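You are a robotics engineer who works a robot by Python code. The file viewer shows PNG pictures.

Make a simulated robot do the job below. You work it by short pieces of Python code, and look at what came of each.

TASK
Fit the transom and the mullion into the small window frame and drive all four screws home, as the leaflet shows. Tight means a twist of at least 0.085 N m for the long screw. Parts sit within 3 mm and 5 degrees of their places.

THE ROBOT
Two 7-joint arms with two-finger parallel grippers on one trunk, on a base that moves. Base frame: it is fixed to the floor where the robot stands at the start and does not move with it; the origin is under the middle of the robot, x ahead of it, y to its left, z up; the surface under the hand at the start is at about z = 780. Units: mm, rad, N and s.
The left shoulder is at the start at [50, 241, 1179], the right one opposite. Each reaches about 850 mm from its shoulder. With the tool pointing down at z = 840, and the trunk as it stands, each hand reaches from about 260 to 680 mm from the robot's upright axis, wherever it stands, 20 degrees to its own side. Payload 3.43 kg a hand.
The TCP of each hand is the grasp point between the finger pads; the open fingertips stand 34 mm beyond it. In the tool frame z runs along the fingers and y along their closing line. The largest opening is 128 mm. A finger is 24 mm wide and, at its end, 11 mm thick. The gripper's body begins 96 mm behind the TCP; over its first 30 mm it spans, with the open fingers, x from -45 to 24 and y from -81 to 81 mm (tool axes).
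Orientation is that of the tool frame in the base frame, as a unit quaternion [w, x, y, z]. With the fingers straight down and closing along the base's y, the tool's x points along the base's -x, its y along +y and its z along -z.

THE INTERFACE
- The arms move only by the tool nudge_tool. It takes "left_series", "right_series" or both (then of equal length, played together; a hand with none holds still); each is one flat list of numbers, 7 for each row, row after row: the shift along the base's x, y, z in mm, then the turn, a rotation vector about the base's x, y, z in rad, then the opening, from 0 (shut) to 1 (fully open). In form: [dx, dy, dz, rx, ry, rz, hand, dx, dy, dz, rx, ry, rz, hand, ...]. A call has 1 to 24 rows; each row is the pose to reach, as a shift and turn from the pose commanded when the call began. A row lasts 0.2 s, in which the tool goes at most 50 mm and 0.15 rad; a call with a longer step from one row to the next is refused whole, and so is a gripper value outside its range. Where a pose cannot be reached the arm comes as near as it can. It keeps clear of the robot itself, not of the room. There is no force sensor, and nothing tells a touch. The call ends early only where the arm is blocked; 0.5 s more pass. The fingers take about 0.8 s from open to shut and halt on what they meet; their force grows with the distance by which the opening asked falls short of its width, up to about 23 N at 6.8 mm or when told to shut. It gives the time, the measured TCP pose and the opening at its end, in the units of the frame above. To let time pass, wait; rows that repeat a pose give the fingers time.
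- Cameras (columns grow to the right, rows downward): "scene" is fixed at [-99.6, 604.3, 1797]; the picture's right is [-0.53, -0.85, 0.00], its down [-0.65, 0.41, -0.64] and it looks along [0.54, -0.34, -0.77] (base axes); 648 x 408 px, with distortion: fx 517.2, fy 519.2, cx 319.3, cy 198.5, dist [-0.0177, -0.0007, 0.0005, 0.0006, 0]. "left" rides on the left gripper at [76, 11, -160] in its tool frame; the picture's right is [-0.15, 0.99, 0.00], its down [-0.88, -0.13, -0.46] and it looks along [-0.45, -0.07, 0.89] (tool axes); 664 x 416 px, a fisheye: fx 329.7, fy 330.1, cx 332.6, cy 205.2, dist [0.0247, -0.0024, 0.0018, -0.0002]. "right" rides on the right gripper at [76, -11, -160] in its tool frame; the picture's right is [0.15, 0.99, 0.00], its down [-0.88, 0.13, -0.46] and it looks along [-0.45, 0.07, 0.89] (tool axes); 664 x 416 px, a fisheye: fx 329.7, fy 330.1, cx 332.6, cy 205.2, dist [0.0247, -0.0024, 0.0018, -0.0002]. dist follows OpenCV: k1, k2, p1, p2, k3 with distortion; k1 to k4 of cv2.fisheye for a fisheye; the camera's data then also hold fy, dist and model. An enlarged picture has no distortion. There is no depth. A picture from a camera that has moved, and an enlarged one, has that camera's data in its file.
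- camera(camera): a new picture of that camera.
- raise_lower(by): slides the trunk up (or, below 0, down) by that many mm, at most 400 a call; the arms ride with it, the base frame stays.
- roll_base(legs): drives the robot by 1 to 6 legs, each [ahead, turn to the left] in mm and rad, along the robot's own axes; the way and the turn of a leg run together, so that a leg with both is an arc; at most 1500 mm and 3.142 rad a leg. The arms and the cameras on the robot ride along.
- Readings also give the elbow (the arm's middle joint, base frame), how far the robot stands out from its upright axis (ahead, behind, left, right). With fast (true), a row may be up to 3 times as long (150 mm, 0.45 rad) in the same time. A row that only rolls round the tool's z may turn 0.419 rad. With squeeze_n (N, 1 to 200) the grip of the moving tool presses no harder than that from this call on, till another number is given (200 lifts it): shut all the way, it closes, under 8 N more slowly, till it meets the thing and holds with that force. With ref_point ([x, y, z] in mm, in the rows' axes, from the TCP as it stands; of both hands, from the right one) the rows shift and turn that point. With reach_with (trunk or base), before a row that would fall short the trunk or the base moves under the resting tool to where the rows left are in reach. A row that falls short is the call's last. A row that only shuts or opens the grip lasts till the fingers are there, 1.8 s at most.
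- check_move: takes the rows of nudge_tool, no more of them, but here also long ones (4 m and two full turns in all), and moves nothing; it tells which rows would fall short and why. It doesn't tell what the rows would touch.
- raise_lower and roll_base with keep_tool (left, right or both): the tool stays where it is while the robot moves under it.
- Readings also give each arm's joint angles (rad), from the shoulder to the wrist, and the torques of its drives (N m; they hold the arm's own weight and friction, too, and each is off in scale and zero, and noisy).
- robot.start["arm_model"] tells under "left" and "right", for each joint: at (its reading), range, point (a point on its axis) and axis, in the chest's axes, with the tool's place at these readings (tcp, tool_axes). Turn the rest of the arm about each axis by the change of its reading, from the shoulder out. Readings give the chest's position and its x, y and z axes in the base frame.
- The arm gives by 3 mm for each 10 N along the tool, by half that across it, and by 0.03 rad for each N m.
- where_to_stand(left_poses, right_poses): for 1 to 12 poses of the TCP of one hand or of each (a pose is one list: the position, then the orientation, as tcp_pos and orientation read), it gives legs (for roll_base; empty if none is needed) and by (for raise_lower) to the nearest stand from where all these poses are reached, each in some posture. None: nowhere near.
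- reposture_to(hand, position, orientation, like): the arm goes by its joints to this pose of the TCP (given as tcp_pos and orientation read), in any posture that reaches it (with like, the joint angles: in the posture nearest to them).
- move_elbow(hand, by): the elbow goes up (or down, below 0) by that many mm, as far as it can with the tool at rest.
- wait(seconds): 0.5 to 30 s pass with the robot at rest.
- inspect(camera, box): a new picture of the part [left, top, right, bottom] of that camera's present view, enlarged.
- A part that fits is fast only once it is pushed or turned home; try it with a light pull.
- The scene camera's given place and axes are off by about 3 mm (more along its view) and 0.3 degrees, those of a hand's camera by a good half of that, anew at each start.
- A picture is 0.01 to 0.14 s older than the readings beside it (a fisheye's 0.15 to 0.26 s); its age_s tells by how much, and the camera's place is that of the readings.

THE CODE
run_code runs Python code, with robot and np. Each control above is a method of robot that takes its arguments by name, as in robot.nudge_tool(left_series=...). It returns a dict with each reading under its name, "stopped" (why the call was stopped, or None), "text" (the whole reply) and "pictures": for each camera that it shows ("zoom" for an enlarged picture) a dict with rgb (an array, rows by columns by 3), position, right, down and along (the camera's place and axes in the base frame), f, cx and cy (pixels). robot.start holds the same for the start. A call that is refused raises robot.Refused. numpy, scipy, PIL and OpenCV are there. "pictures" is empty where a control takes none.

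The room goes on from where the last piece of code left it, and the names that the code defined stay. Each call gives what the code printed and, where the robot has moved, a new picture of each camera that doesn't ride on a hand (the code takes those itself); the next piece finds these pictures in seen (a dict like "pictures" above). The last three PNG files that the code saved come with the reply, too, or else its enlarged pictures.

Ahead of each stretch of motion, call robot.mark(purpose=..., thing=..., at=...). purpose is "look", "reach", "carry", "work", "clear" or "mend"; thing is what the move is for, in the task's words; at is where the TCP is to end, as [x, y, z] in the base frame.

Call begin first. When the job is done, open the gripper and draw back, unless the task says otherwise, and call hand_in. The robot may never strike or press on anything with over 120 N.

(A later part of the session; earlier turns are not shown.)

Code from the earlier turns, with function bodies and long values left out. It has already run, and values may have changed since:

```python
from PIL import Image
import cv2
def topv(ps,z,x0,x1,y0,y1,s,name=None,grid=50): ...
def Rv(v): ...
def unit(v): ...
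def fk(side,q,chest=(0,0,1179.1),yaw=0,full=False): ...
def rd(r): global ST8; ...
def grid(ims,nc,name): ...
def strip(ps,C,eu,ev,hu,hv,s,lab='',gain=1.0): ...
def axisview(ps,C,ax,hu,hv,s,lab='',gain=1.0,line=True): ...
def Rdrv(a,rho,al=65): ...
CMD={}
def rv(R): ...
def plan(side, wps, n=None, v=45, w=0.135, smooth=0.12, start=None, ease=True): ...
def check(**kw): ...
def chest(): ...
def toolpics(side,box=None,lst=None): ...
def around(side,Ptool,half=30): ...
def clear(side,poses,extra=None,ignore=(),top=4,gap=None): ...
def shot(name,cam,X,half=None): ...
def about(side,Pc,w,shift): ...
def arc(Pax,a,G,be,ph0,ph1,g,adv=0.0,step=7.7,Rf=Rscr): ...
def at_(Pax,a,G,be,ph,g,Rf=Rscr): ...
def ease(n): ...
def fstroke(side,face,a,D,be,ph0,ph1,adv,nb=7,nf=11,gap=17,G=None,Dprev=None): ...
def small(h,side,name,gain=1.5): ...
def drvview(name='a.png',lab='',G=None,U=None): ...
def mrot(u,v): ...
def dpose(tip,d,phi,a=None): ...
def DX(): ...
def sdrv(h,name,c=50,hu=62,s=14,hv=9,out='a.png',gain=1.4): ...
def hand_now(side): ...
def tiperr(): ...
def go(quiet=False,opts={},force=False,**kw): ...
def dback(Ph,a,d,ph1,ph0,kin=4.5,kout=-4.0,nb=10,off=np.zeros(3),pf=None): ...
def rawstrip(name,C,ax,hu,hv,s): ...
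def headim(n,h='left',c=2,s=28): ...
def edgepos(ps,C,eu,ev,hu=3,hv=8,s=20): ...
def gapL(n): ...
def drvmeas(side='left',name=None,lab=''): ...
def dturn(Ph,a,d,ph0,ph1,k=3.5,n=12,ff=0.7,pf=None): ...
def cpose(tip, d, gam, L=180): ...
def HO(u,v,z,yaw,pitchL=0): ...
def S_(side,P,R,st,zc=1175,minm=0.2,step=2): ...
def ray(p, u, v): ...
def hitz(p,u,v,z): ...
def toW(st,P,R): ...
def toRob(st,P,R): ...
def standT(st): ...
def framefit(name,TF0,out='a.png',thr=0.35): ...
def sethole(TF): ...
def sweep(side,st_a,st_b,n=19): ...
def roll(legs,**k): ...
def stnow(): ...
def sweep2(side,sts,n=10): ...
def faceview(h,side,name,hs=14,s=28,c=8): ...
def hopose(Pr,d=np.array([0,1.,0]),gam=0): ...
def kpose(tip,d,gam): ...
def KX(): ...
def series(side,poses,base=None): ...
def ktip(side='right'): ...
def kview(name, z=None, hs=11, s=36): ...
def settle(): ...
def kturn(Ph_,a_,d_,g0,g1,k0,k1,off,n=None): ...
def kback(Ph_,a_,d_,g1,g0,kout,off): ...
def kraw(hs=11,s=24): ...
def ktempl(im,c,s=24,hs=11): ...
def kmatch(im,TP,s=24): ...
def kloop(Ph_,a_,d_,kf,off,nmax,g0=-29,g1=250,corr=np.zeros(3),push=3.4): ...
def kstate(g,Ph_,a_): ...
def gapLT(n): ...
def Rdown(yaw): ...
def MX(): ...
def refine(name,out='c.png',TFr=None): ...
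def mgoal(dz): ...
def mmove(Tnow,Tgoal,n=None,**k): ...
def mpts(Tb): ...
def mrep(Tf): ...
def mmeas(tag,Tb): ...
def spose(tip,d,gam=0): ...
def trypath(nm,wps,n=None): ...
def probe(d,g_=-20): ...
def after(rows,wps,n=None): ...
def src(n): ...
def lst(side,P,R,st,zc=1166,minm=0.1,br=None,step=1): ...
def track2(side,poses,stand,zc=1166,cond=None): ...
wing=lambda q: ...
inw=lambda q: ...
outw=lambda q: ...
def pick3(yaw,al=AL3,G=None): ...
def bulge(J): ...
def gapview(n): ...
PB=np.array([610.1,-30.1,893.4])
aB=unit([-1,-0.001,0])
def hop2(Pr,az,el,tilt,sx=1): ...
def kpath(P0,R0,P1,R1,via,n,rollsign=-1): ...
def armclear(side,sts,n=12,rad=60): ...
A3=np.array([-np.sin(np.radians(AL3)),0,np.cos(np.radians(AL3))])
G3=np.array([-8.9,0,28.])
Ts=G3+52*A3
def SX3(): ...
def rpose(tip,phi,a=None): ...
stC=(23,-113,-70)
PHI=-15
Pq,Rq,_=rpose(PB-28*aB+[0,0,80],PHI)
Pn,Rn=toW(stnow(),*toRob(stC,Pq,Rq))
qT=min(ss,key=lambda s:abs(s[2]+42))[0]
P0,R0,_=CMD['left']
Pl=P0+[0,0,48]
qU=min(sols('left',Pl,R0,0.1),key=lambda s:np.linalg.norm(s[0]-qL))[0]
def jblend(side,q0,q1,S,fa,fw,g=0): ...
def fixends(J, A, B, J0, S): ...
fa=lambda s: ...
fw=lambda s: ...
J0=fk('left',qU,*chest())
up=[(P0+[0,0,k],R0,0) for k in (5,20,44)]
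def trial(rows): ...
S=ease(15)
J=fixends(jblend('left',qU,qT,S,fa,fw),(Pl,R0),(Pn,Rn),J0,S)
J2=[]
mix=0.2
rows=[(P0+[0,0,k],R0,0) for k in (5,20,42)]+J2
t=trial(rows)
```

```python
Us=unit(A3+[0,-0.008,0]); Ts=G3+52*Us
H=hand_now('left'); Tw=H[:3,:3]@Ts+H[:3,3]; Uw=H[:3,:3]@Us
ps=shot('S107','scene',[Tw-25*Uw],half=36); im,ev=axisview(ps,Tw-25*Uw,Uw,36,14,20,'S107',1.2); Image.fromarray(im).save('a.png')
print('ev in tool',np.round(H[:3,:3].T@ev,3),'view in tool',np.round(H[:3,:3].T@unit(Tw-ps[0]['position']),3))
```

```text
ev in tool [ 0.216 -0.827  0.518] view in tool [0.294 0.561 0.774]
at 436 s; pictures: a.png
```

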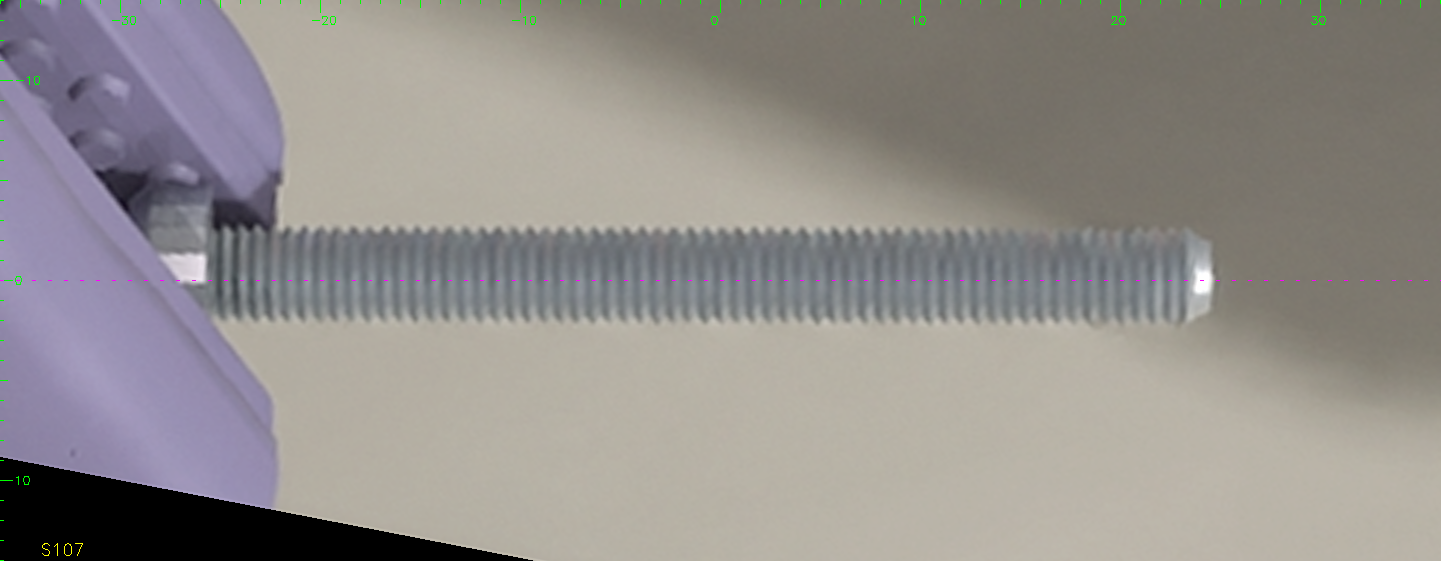

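```python
robot.mark(purpose='carry',thing='last screw, to the rear hole',at=[float(v) for v in Pq])
r=roll([[0,-1.218]]); print(stnow())
H=hand_now('left'); print('tip',np.round(H[:3,:3]@Ts+H[:3,3]-PB,1),np.round(H[:3,:3]@Us,3))
p=robot.camera(camera='left')['pictures']['left']; Image.fromarray(cv2.resize(p['rgb'],None,fx=2,fy=2,interpolation=cv2.INTER_CUBIC)).save('a.png')
```

```text
t 440.0 stopped None base [23.6, -112.9, -1.219] chest [23.3, -112.4, 1163.7]
left [707.6, -36.4, 996.0] [-0.126, 0.974, 0.026, -0.188] gap 7.9 q [-0.517, 2.342, -1.033, 1.166, -0.136, 1.452, 0.091] tq [4.55, 9.83, -0.42, -4.88, -0.29, 0.53, -0.12] elbow [525.3, -101.5, 1333.7]
right [432.9, -387.4, 1058.8] [-0.364, 0.55, -0.446, 0.605] gap 28.8 q [1.477, -0.065, -1.829, 1.782, -0.361, -0.815, -0.042] tq [12.61, -0.04, 8.86, 0.82, -0.94, -0.51, 0.13] elbow [-43.2, -514.6, 1130.4]
[]
(np.float64(23.3), np.float64(-112.4), np.float64(-69.98311752013021))
tip [27.4  0.1 79.9] [-1.     0.007 -0.001]
at 440 s; pictures: scene, a.png
```

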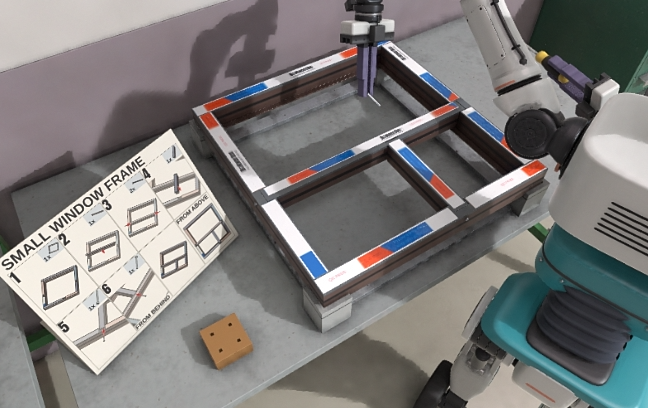

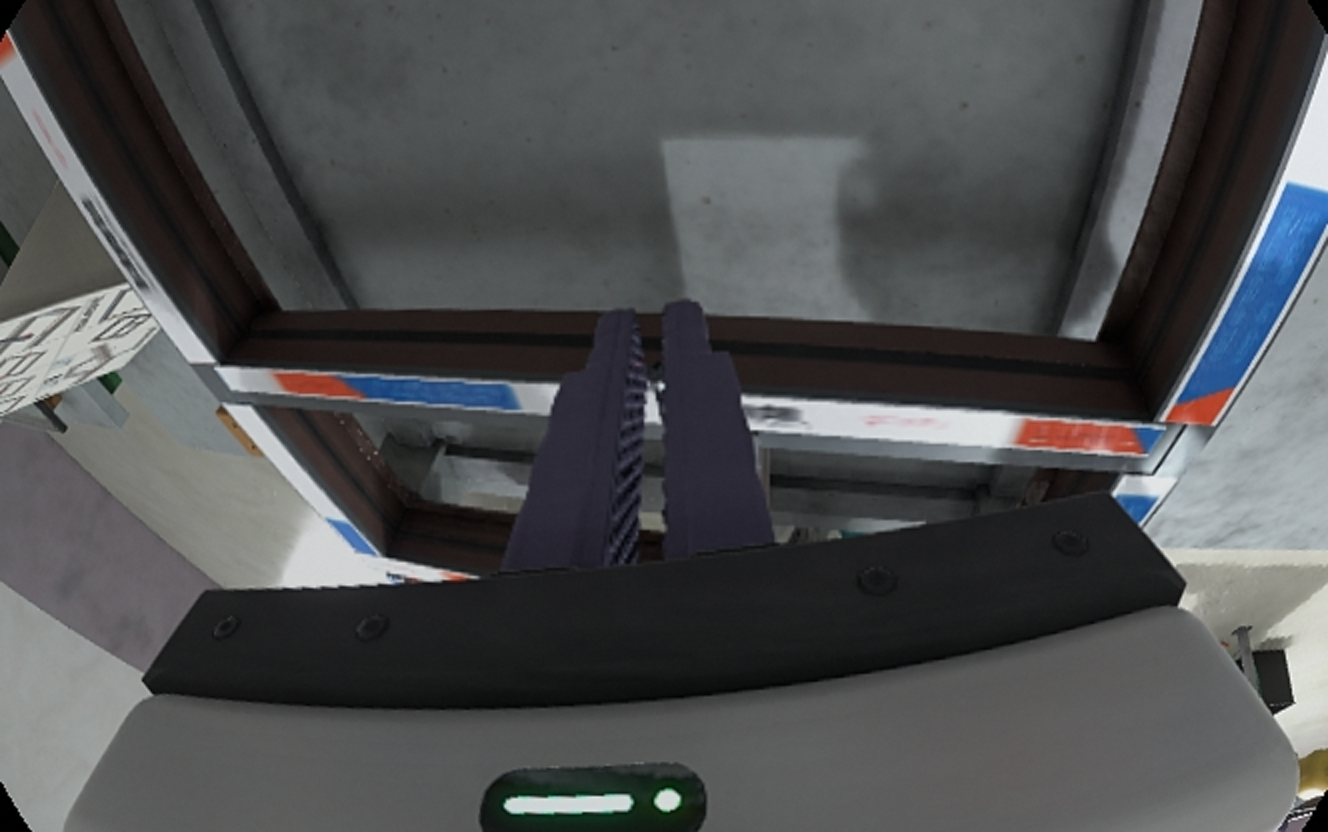

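```python
Rr=rpose(PB,PHI)[1]; ty=Rr[:,1]; print(np.round(ty,3))
A=rpose(PB-18*aB+10*ty,PHI)
rows=plan('left',[rpose(PB-24*aB+9*ty+[0,0,25],PHI),A],n=5); clear('left',rows,SX3(),gap=8)
check(left=rows+[rpose(PB+44*aB,PHI)]+[rpose(PB+44*aB,p) for p in (-35,-55,-20,20,45,65)])
robot.mark(purpose='carry',thing='last screw, to the rear hole',at=[float(v) for v in A[0]])
r=go(left=rows); r=settle(); H=hand_now('left'); Tw=H[:3,:3]@Ts+H[:3,3]; Uw=H[:3,:3]@Us; print('tip',np.round(Tw-PB,2),np.round(Uw,4))
ps=shot('L108','left',[PB],half=30); im1=strip(ps,PB,[0,1,0],[0,0,-1],14,14,24,'L108 face u=+y v=-z',1.8)
ps=shot('S108','scene',[Tw-25*Uw],half=30); im2,ev=axisview(ps,Tw-25*Uw,Uw,36,10,18,'S108',1.2); print(ev)
Image.fromarray(im1).save('a.png'); Image.fromarray(im2).save('b.png')
```

```text
[ 0.009 -0.966 -0.259]
[((14.7, 4), ('screw', 'transom')), ((55.2, 4), ('screw', 'mullion')), ((64.4, 4), ('finger', 'transom')), ((94.0, 4), ('finger', 'table'))]
every row is in reach
left t 441.5 pos [699.6, -44.7, 912.0] err [ 0.7  0.7 -0.7] [ 0.0013  0.0027 -0.0005] gap 7.9 q [-0.646, 2.239, -0.894, 1.213, -0.155, 1.285, 0.169] tq [5.11, 9.5, -0.58, -3.91, -0.2, 0.44, -0.16] elbow [547.8, -100.1, 1299.1] chest [23.4, -112.3, 1163.7]
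tip [19.13 -8.93 -2.99] [-1.     -0.0008  0.0038]
[-0.0029  0.8134 -0.5817]
at 442 s; pictures: scene, a.png, b.png
```

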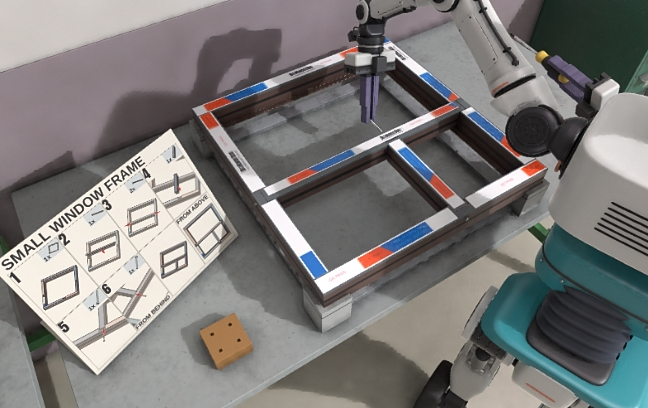

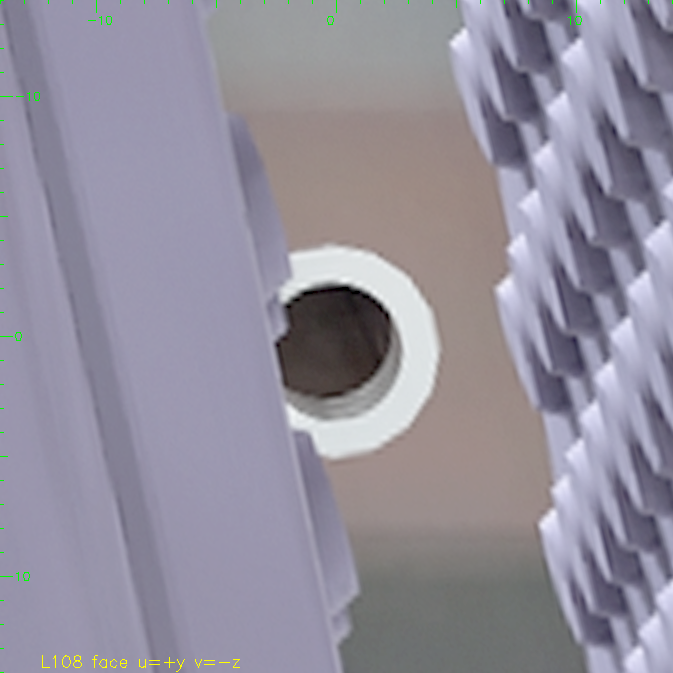

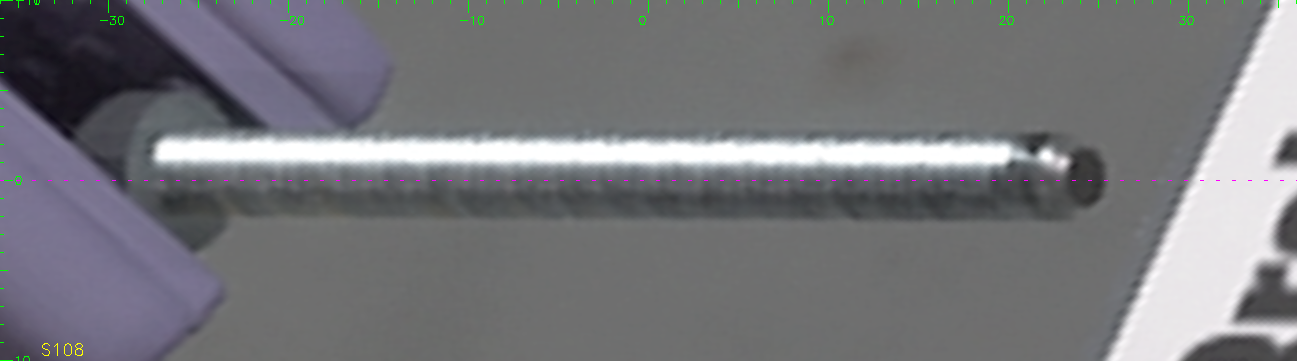

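```python
PBt=PB+np.array([0,-0.1,-0.4])
def rlook(tag,P=None):
    H=hand_now('left'); Tw=H[:3,:3]@Ts+H[:3,3]; Uw=H[:3,:3]@Us; print('tip-PBt',np.round(Tw-PBt,2),np.round(Uw,4),'tq',ST8['left_joint torques'])
    ps=shot('L'+tag,'left',[PB],half=30); im1=strip(ps,PB,[0,1,0],[0,0,-1],12,12,22,'L%s face u=+y v=-z'%tag,1.8)
    q=H[:3,:3].T@(Tw-H[:3,3]); 
    for k in (0,):
        X=Tw; o=ps[0]['position']; X=o+(X-o)*(PB[0]-o[0])/(X[0]-o[0]); cv2.circle(im1,(int((X[1]-PB[1]+12)*22),int((PB[2]-X[2]+12)*22)),4,(255,0,255),-1)
    ps=shot('S'+tag,'scene',[PB-30*aB],half=30); im2,ev=axisview(ps,PB-30*aB,aB,32,12,22,'S'+tag,1.2)
    Image.fromarray(np.hstack([im1,im2])).save('a.png'); return Tw
rows=[rpose(PBt-12*aB+4*ty,PHI),rpose(PBt-6*aB+0.3*ty,PHI),rpose(PBt-3.5*aB,PHI)]
robot.mark(purpose='carry',thing='last screw, to the rear hole',at=[float(v) for v in rows[-1][0]])
r=go(left=rows); r=settle(); Tw=rlook('109')
```

```text
left t 443.0 pos [683.4, -37.0, 915.4] err [-0.9 -1.2  0.5] [ 0.0013  0.0027 -0.0005] gap 7.9 q [-0.585, 2.272, -0.955, 1.312, -0.157, 1.232, 0.159] tq [4.16, 9.56, -0.22, -4.35, -0.23, 0.67, -0.1] elbow [538.6, -97.9, 1315.1] chest [23.4, -112.3, 1163.7]
tip-PBt [ 2.75 -0.32  0.17] [-1.     -0.0002  0.003 ] tq [4.34, 9.2, -0.46, -4.16, -0.25, 0.54, -0.14]
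at 443 s; pictures: scene, a.png
```

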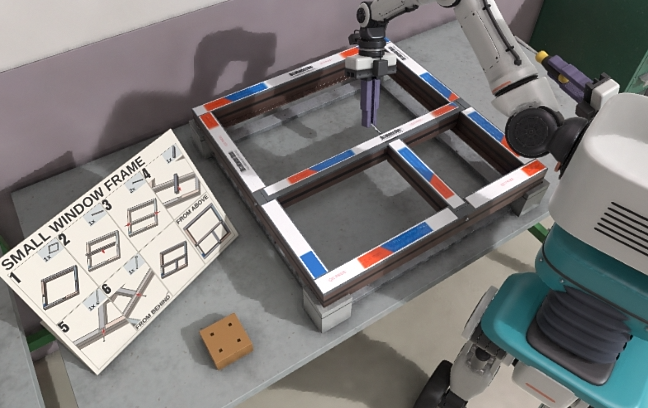

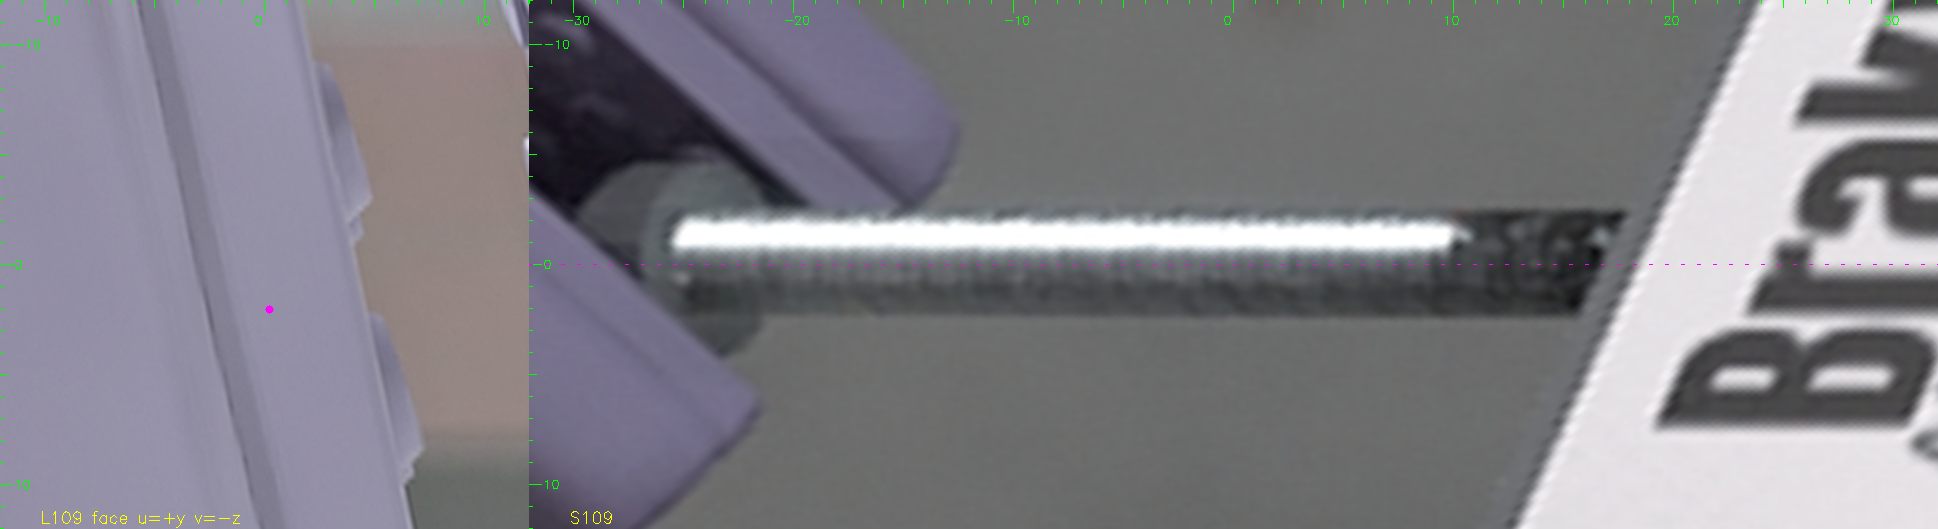

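```python
OB=np.array([0,0.2,-0.1])
rows=[rpose(PBt+k*aB+OB,PHI) for k in (-0.5,2.5,6)]
robot.mark(purpose='carry',thing='last screw, into the rear hole',at=[float(v) for v in rows[-1][0]])
r=go(left=rows); r=settle(); Tw=rlook('110')
```

```text
left t 444.5 pos [676.6, -36.1, 915.3] err [ 1.8 -0.5  0.5] [ 0.0013  0.0027 -0.0005] gap 7.9 q [-0.586, 2.297, -0.972, 1.356, -0.134, 1.206, 0.148] tq [4.91, 9.69, -0.82, -3.57, -0.25, 0.39, -0.15] elbow [534.4, -102.9, 1316.4] chest [23.9, -112.4, 1165.0]
tip-PBt [-4.32 -0.13  0.29] [-1.     -0.0003  0.0022] tq [4.43, 9.17, -0.62, -4.01, -0.25, 0.52, -0.16]
at 445 s; pictures: scene, a.png
```

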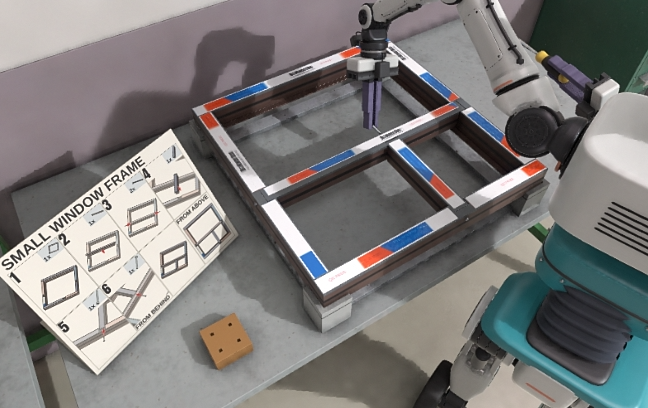

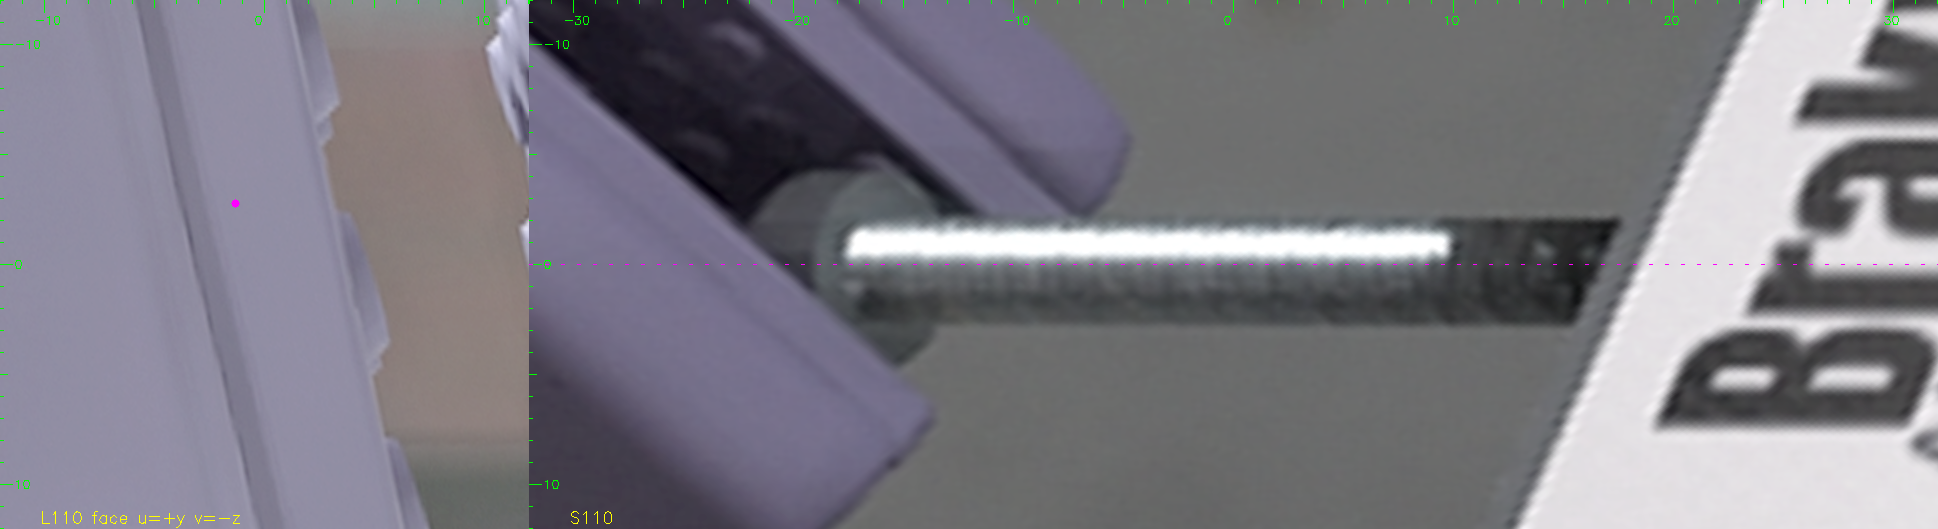

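```python
rows=[rpose(PBt+k*aB+OB,PHI) for k in (13,22,30,35,38.5)]
robot.mark(purpose='carry',thing='last screw, into the rear hole',at=[float(v) for v in rows[-1][0]])
r=go(left=rows); r=settle(); Tw=rlook('111')
ps=toolpics('left',lst=[around('left',G3+5*A3,34)]); im1,ev=axisview(ps,G3,A3,24,14,20,'L111 tool',1.5); Image.fromarray(im1).save('b.png')
```

```text
left t 446.4 pos [643.0, -34.9, 914.8] err [0.7 0.8 0. ] [-0.0026  0.0026  0.0003] gap 7.9 q [-0.527, 2.365, -1.018, 1.532, -0.136, 1.11, 0.161] tq [3.85, 8.79, -0.55, -3.86, -0.42, 0.66, -0.1] elbow [522.6, -107.5, 1339.8] chest [23.8, -112.4, 1165.0]
tip-PBt [-37.39   0.93  -0.44] [-1.     -0.001   0.0035] tq [3.99, 9.0, -0.71, -3.55, -0.28, 0.49, -0.15]
at 447 s; pictures: scene, a.png, b.png
```

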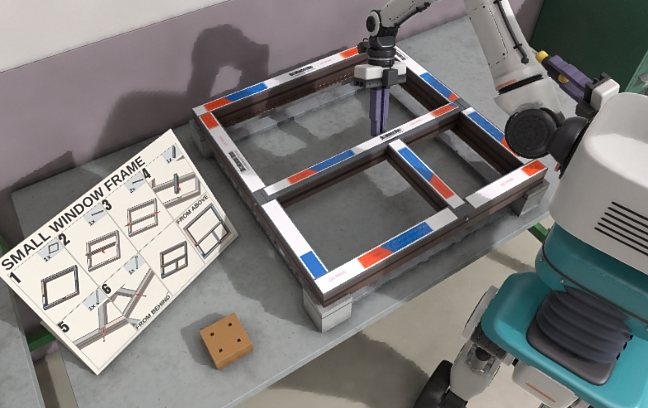

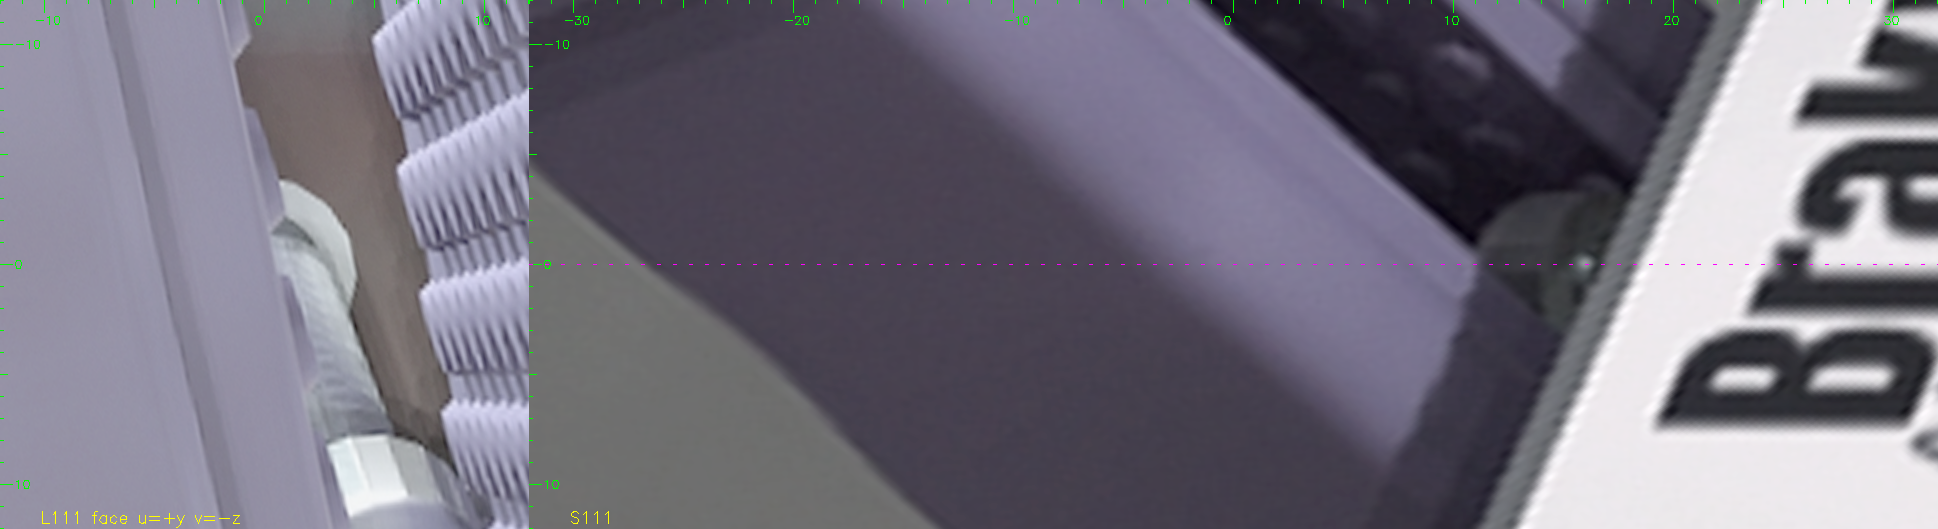

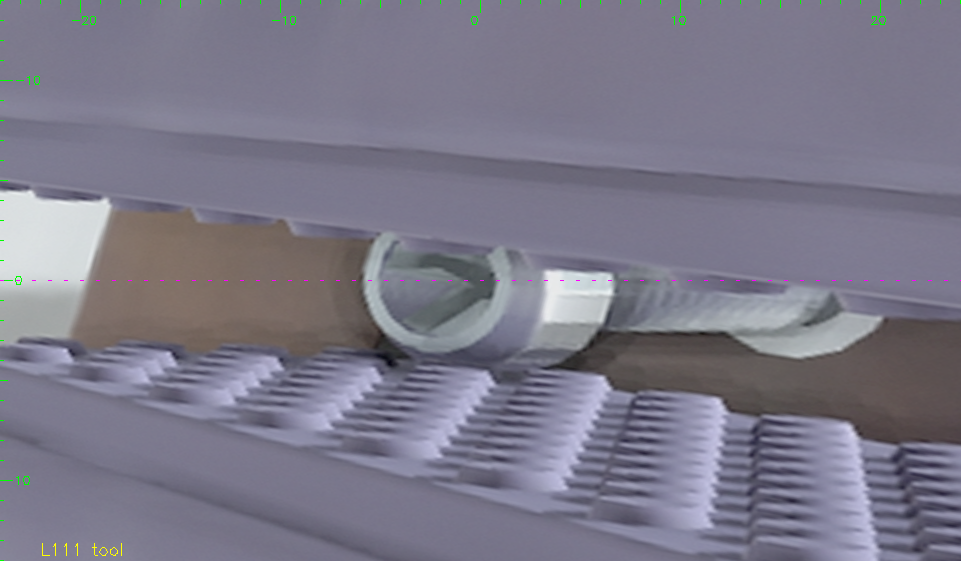

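```python
OB=np.array([0,-0.3,0.1])
for al in (68,75,80):
    s_,c_=np.sin(np.radians(al)),np.cos(np.radians(al)); a_=np.array([-s_,0,c_]); dn=np.array([c_,0,s_]); G=np.array([-12,0,34.])-2.7*a_-3.2*dn
    poses=[at_(PB-3*aB,aB,G,al,p,17/128,Rdrv) for p in np.linspace(-70,70,15)]
    print(al,np.round(G,1)); clear('left',poses,top=5)
    for lo,hi in ((-55,65),(-65,70),(-75,75)):
        seq=[at_(PB-3*aB,aB,G,al,p,0,Rdrv) for p in list(np.linspace(-15,hi,4)[1:])+list(np.linspace(hi,lo,6)[1:])+list(np.linspace(lo,hi,6)[1:])+list(np.linspace(hi,lo,6)[1:])+list(np.linspace(lo,hi,6)[1:])]
        print('  ',lo,hi,robot.check_move(left_series=series('left',seq))['text'][:170])
```

```text
68 [-10.7   0.   30. ]
[((-0.1, 14), ('finger', 'transom')), ((14.4, 0), ('wrist', 'railR')), ((17.0, 0), ('neck', 'railR')), ((18.5, 14), ('body', 'transom')), ((27.6, 0), ('body', 'railR'))]
   -55 65 every row is in reach
   -65 70 every row is in reach
   -75 75 left hand would fall short: row 8, 18 (row 8: joint 1 at its end (1 is at the shoulder); short by 3.0 mm and 0.122 rad; another posture of the arm reaches the last pose; 
75 [-10.2   0.   30.2]
[((-0.1, 14), ('finger', 'transom')), ((9.6, 14), ('body', 'transom')), ((16.9, 0), ('neck', 'railR')), ((18.4, 0), ('wrist', 'railR')), ((22.1, 0), ('body', 'railR'))]
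   -55 65 every row is in reach
   -65 70 every row is in reach
   -75 75 left hand would fall short: row 8, 18 (row 8: joint 1 at its end (1 is at the shoulder); short by 2.0 mm and 0.052 rad; another posture of the arm reaches the last pose; 
80 [-9.9  0.  30.4]
[((-0.1, 14), ('finger', 'transom')), ((8.7, 14), ('body', 'transom')), ((16.8, 0), ('neck', 'railR')), ((19.8, 0), ('body', 'railR')), ((20.5, 0), ('wrist', 'railR'))]
   -55 65 every row is in reach
   -65 70 every row is in reach
   -75 75 every row is in reach
at 447 s; pictures: scene
```

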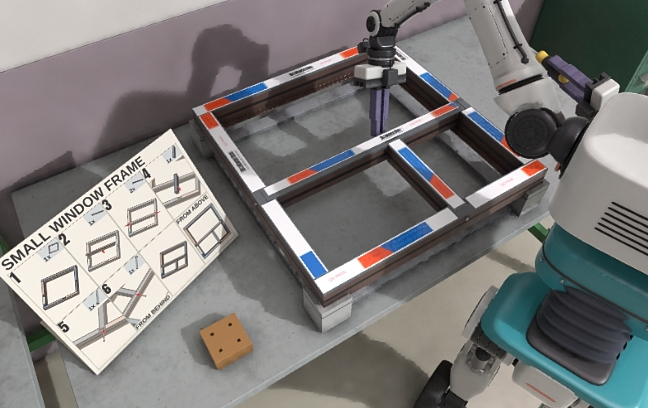

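```python
rows=[rpose(PBt+k*aB+OB,PHI) for k in (42,44.5,45.5)]+[rpose(PBt+(45.5+0.3*s)*aB+OB,PHI+(70-PHI)*s) for s in ease(12)]
clear('left',rows,gap=8)
robot.mark(purpose='work',thing='rear screw, start its thread by hand',at=[float(v) for v in rows[-1][0]])
r=go(left=rows); r=settle(); H=hand_now('left'); print('tip',np.round(H[:3,:3]@Ts+H[:3,3]-PBt,2))
ps=toolpics('left',lst=[around('left',G3+5*A3,34)]); im1,ev=axisview(ps,G3,A3,24,14,20,'L112 tool',1.5); Image.fromarray(im1).save('b.png')
ps=shot('S112','scene',[np.array([590,-31,910.])],half=30); Image.fromarray(topv(ps,909.9,555,640,-80,20,8,grid=10)).save('a.png')
```

```text
[((0.6, 14), ('finger', 'transom')), ((18.6, 14), ('body', 'transom')), ((41.1, 14), ('finger', 'mullion')), ((49.0, 14), ('neck', 'transom'))]
left t 450.3 pos [635.9, -8.5, 901.4] err [0.9 0.7 0.7] [-0.0043 -0.0067 -0.0023] gap 7.9 q [0.674, 1.709, -2.473, 0.92, 0.808, 1.955, -1.077] tq [-2.0, 10.21, -0.11, -3.09, 0.14, 1.02, -0.16] elbow [546.1, 57.4, 1175.9] chest [22.1, -112.0, 1161.2]
tip [-44.84  -0.35   0.69]
at 451 s; pictures: scene, b.png, a.png
```

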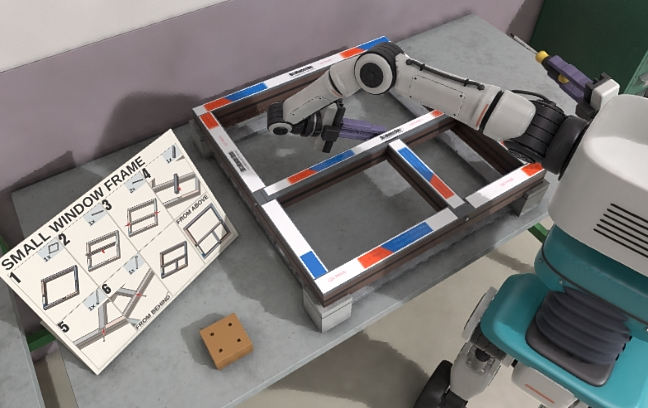

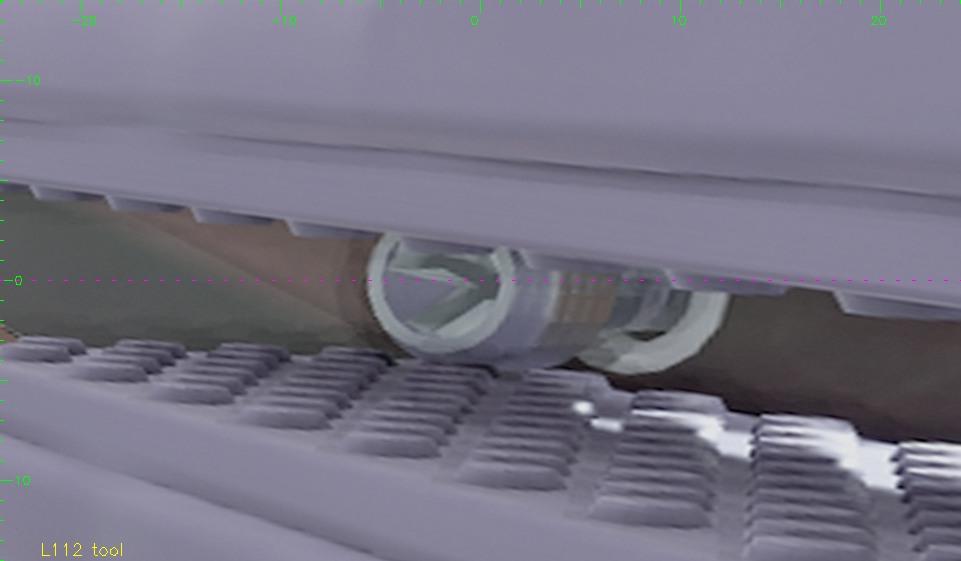

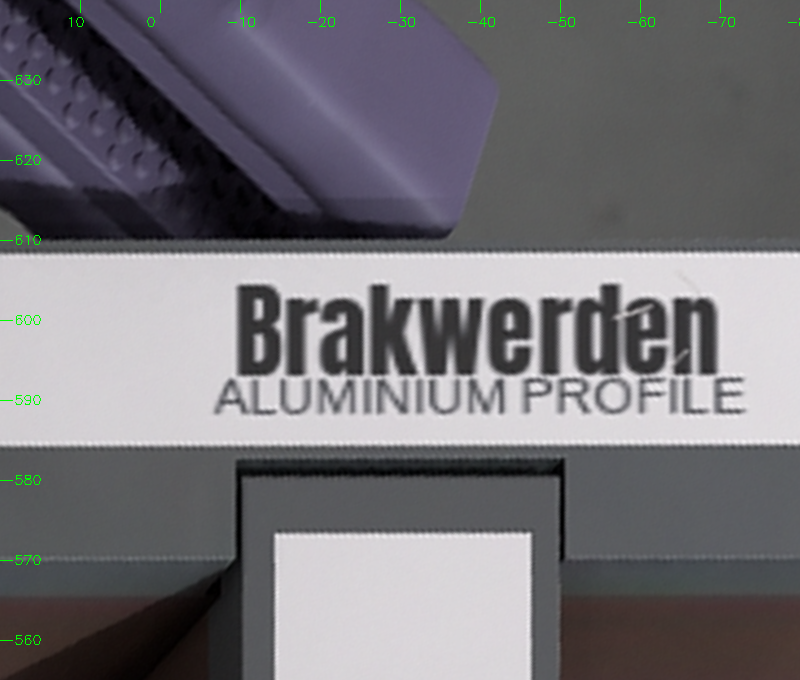

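```python
ALF=72; s_,c_=np.sin(np.radians(ALF)),np.cos(np.radians(ALF)); AF_=np.array([-s_,0,c_]); GF=np.array([-12,0,34.])-2.9*AF_-3.4*np.array([c_,0,s_]); print(GF)
OF=np.array([0,0.0,0.0])
def fstroke2(D,adv,ph1,ph0=-60,ph2=62,nb=7,nf=10,gap=19,G=None,push=0.0):
    G=GF if G is None else G; P,R,_=CMD['left']; o=gap/128; rows=[(P,R,o)]; F=PBt+OF
    for s in ease(nb): rows.append(at_(F-aB*(D+1.5*np.sin(np.pi*s)),aB,G,ALF,ph1+(ph0-ph1)*s,o,Rdrv))
    rows.append(rows[-1][:2]+(0,))
    for s in ease(nf): rows.append(at_(F-aB*(D-adv*s-push*min(1,s*5)),aB,G,ALF,ph0+(ph2-ph0)*s,0,Rdrv))
    return rows
def fview(lab):
    ps=toolpics('left',lst=[around('left',GF+2*AF_,26)]); return axisview(ps,GF,AF_,14,9,22,lab,1.5)[0]
def fstate():
    H=hand_now('left'); X=H[:3,:3]@GF+H[:3,3]-PBt; lag=-rv(H[:3,:3]@CMD['left'][1].T)@aB
    print('G',np.round(X,2),'lag',round(lag,4),'gap',ST8['left_finger_gap'],'q',ST8['left_joint angles'],'t',ST8['t']); return X,lag
ims=[]; D=7.6; ph1=70
for i in range(2):
    rows=fstroke2(D,0.5,ph1,push=1.5 if i==0 else 0.8); clear('left',rows,top=3)
    robot.mark(purpose='work',thing='rear screw, run it in by hand',at=[float(v) for v in rows[-1][0]])
    r=go(left=rows,opts=dict(fast=True),quiet=True); X,lag=fstate(); ims.append(fview('f%d'%i)); D-=0.5; ph1=62
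    if r['stopped'] or not 6.5<r['left_finger_gap']<9.5: print('stop'); break
grid(ims,2,'a.png')
```

```text
[-10.2926   0.      29.8703]
[((0.5, 0), ('finger', 'transom')), ((18.6, 0), ('body', 'transom')), ((29.9, 7), ('body', 'railR'))]
G [ 8.74 -1.76  0.97] lag -0.0046 gap 7.6 q [1.363, 2.149, -2.227, 1.112, -0.031, 1.576, -0.593] t 455.7
[((2.3, 0), ('finger', 'transom')), ((28.4, 0), ('body', 'transom')), ((29.9, 7), ('body', 'railR'))]
G [ 6.6  -1.14  0.29] lag -0.0039 gap 7.9 q [1.36, 2.149, -2.229, 1.114, -0.031, 1.58, -0.597] t 461.1
at 461 s; pictures: scene, a.png
```

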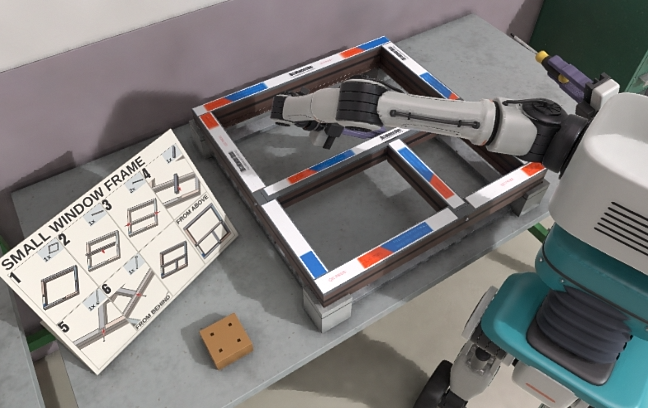

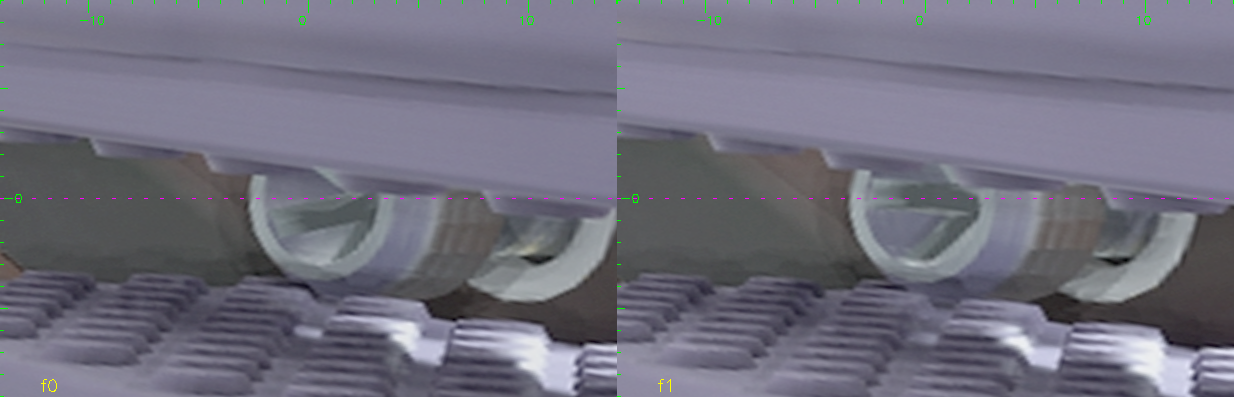

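```python
ims=[]; D=6.4; OF=np.array([0,0.4,0.0])
for i in range(5):
    rows=fstroke2(D,0.5,62,push=0.3,nb=6,nf=9)
    robot.mark(purpose='work',thing='rear screw, run it in by hand',at=[float(v) for v in rows[-1][0]])
    r=go(left=rows,opts=dict(fast=True),quiet=True); X,lag=fstate(); ims.append(fview('f%d'%(i+2))); D-=0.5
    if r['stopped'] or not 7.0<r['left_finger_gap']<9.5 or lag>0.012: print('stop'); break
grid(ims,3,'a.png')
```

```text
G [ 7.55 -1.73  0.12] lag -0.0115 gap 7.7 q [1.368, 2.152, -2.231, 1.114, -0.03, 1.578, -0.599] t 466.0
G [ 6.89 -0.69  0.56] lag -0.007 gap 7.7 q [1.365, 2.157, -2.225, 1.121, -0.037, 1.574, -0.597] t 470.8
G [ 5.91 -1.47  0.37] lag -0.0131 gap 7.8 q [1.374, 2.159, -2.234, 1.126, -0.033, 1.567, -0.6] t 476.2
G [ 5.26 -0.45  0.65] lag -0.0062 gap 7.7 q [1.361, 2.157, -2.227, 1.126, -0.035, 1.573, -0.597] t 481.0
G [ 5.1  -1.39  0.25] lag -0.0106 gap 7.8 q [1.372, 2.162, -2.224, 1.127, -0.045, 1.571, -0.595] t 486.2
at 486 s; pictures: scene, a.png
```

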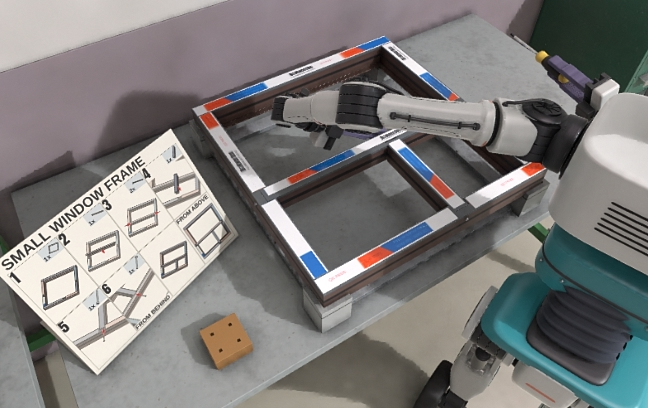

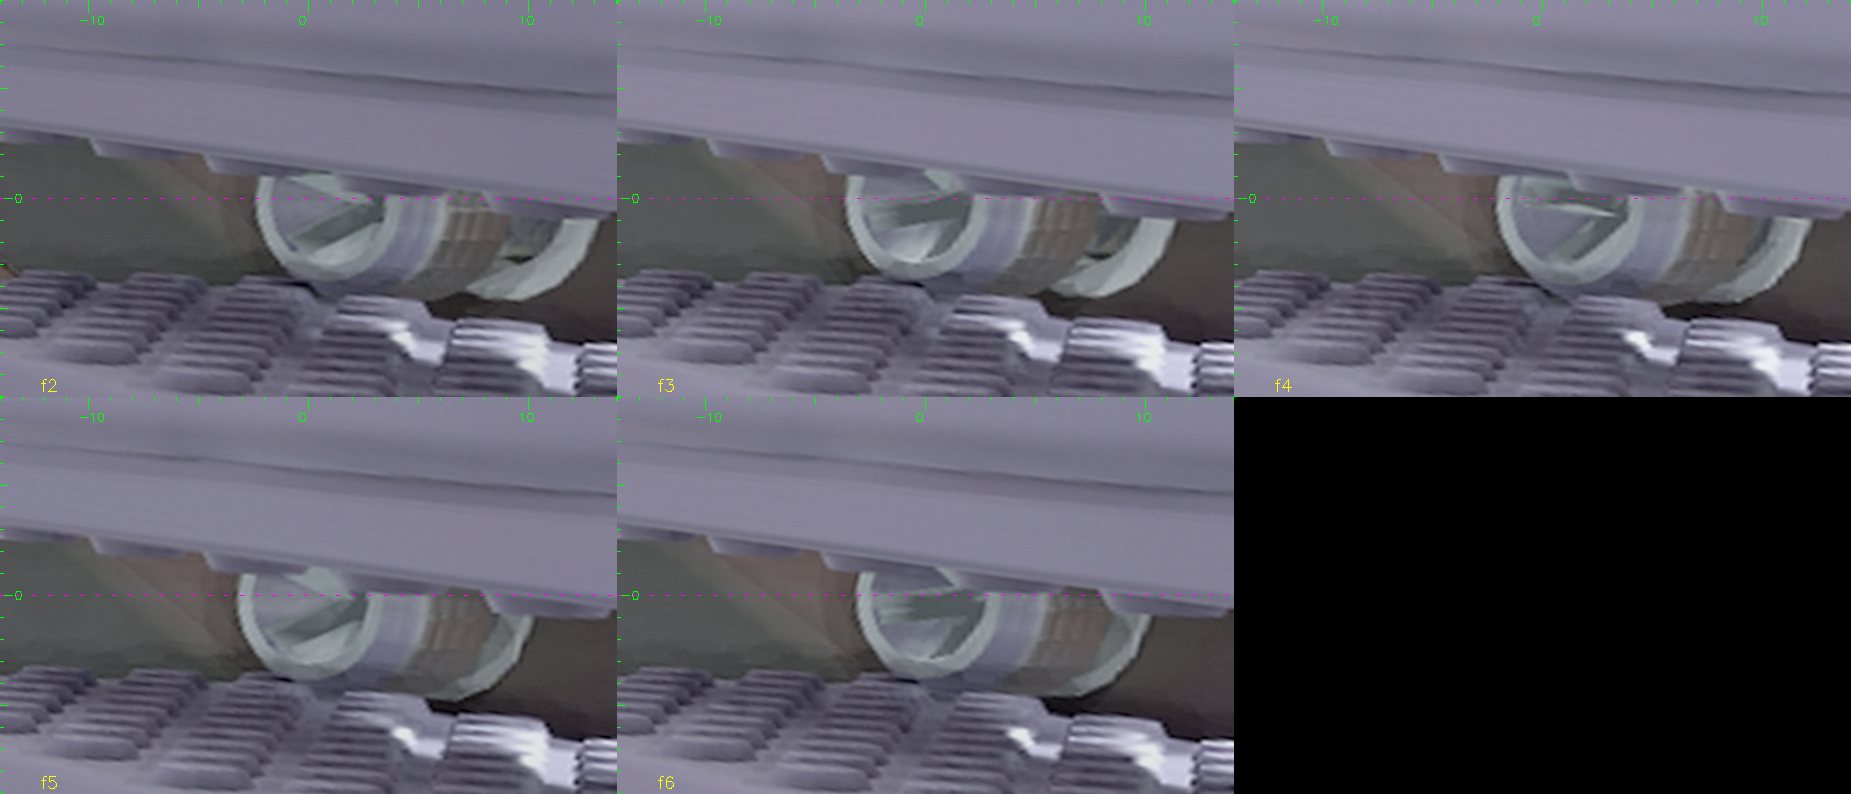

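```python
ims=[]
for i,(D,adv) in enumerate(((3.9,0.6),(3.4,0.6),(3.0,0.5),(2.8,0.4))):
    rows=fstroke2(D,adv,62,push=0.0,nb=6,nf=9)
    robot.mark(purpose='work',thing='rear screw, run it in by hand',at=[float(v) for v in rows[-1][0]])
    r=go(left=rows,opts=dict(fast=True),quiet=True); X,lag=fstate(); ims.append(fview('f%d'%(i+7)))
    if r['stopped'] or not 7.0<r['left_finger_gap']<9.5 or lag>0.008: print('stop'); break
grid(ims,2,'a.png')
```

```text
G [ 4.06 -0.57  0.43] lag -0.0054 gap 7.8 q [1.375, 2.164, -2.224, 1.126, -0.051, 1.574, -0.586] t 491.4
G [ 3.53 -0.37  0.21] lag -0.012 gap 7.6 q [1.375, 2.166, -2.229, 1.127, -0.042, 1.573, -0.593] t 496.6
G [ 3.7  -0.83  0.37] lag -0.0038 gap 7.8 q [1.363, 2.161, -2.224, 1.131, -0.044, 1.569, -0.595] t 501.5
G [ 2.61 -0.72  0.85] lag -0.0093 gap 7.8 q [1.375, 2.162, -2.225, 1.126, -0.051, 1.58, -0.592] t 506.6
at 507 s; pictures: scene, a.png
```

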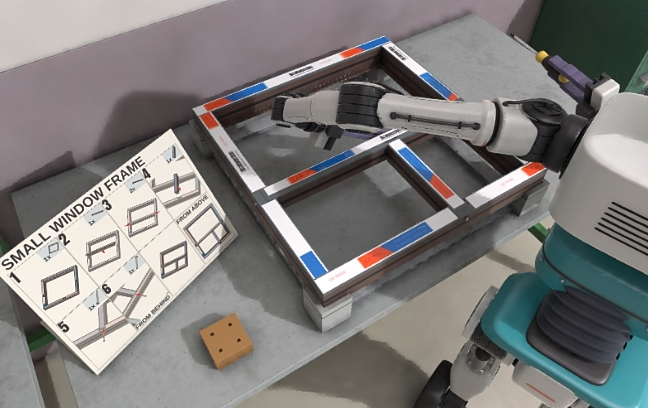

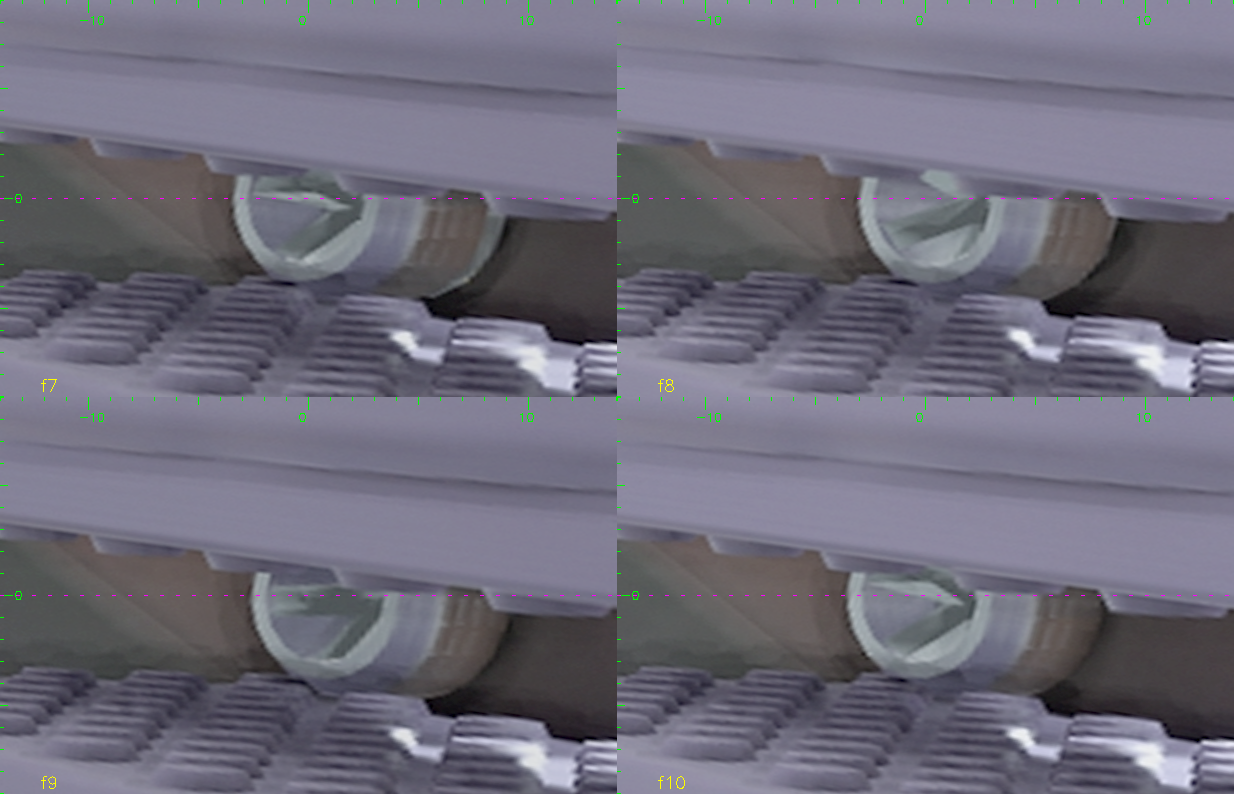

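```python
rows=fstroke2(2.8,0.3,62,push=0.0,nb=6,nf=9)
robot.mark(purpose='work',thing='rear screw, run it in by hand',at=[float(v) for v in rows[-1][0]])
r=go(left=rows,opts=dict(fast=True),quiet=True); X,lag=fstate(); print(r['left_joint torques']); im=fview('f11'); grid([ims[1],im],2,'a.png')
ps=shot('S113','scene',[np.array([590,-31,910.])],half=30); Image.fromarray(topv(ps,909.9,555,640,-80,20,8,grid=10)).save('b.png')
```

```text
G [ 3.73 -1.43  0.15] lag -0.0035 gap 7.9 q [1.374, 2.169, -2.22, 1.134, -0.056, 1.566, -0.59] t 511.4
[-5.07, 3.34, 4.13, -1.68, -0.17, 0.81, -0.24]
at 511 s; pictures: scene, a.png, b.png
```

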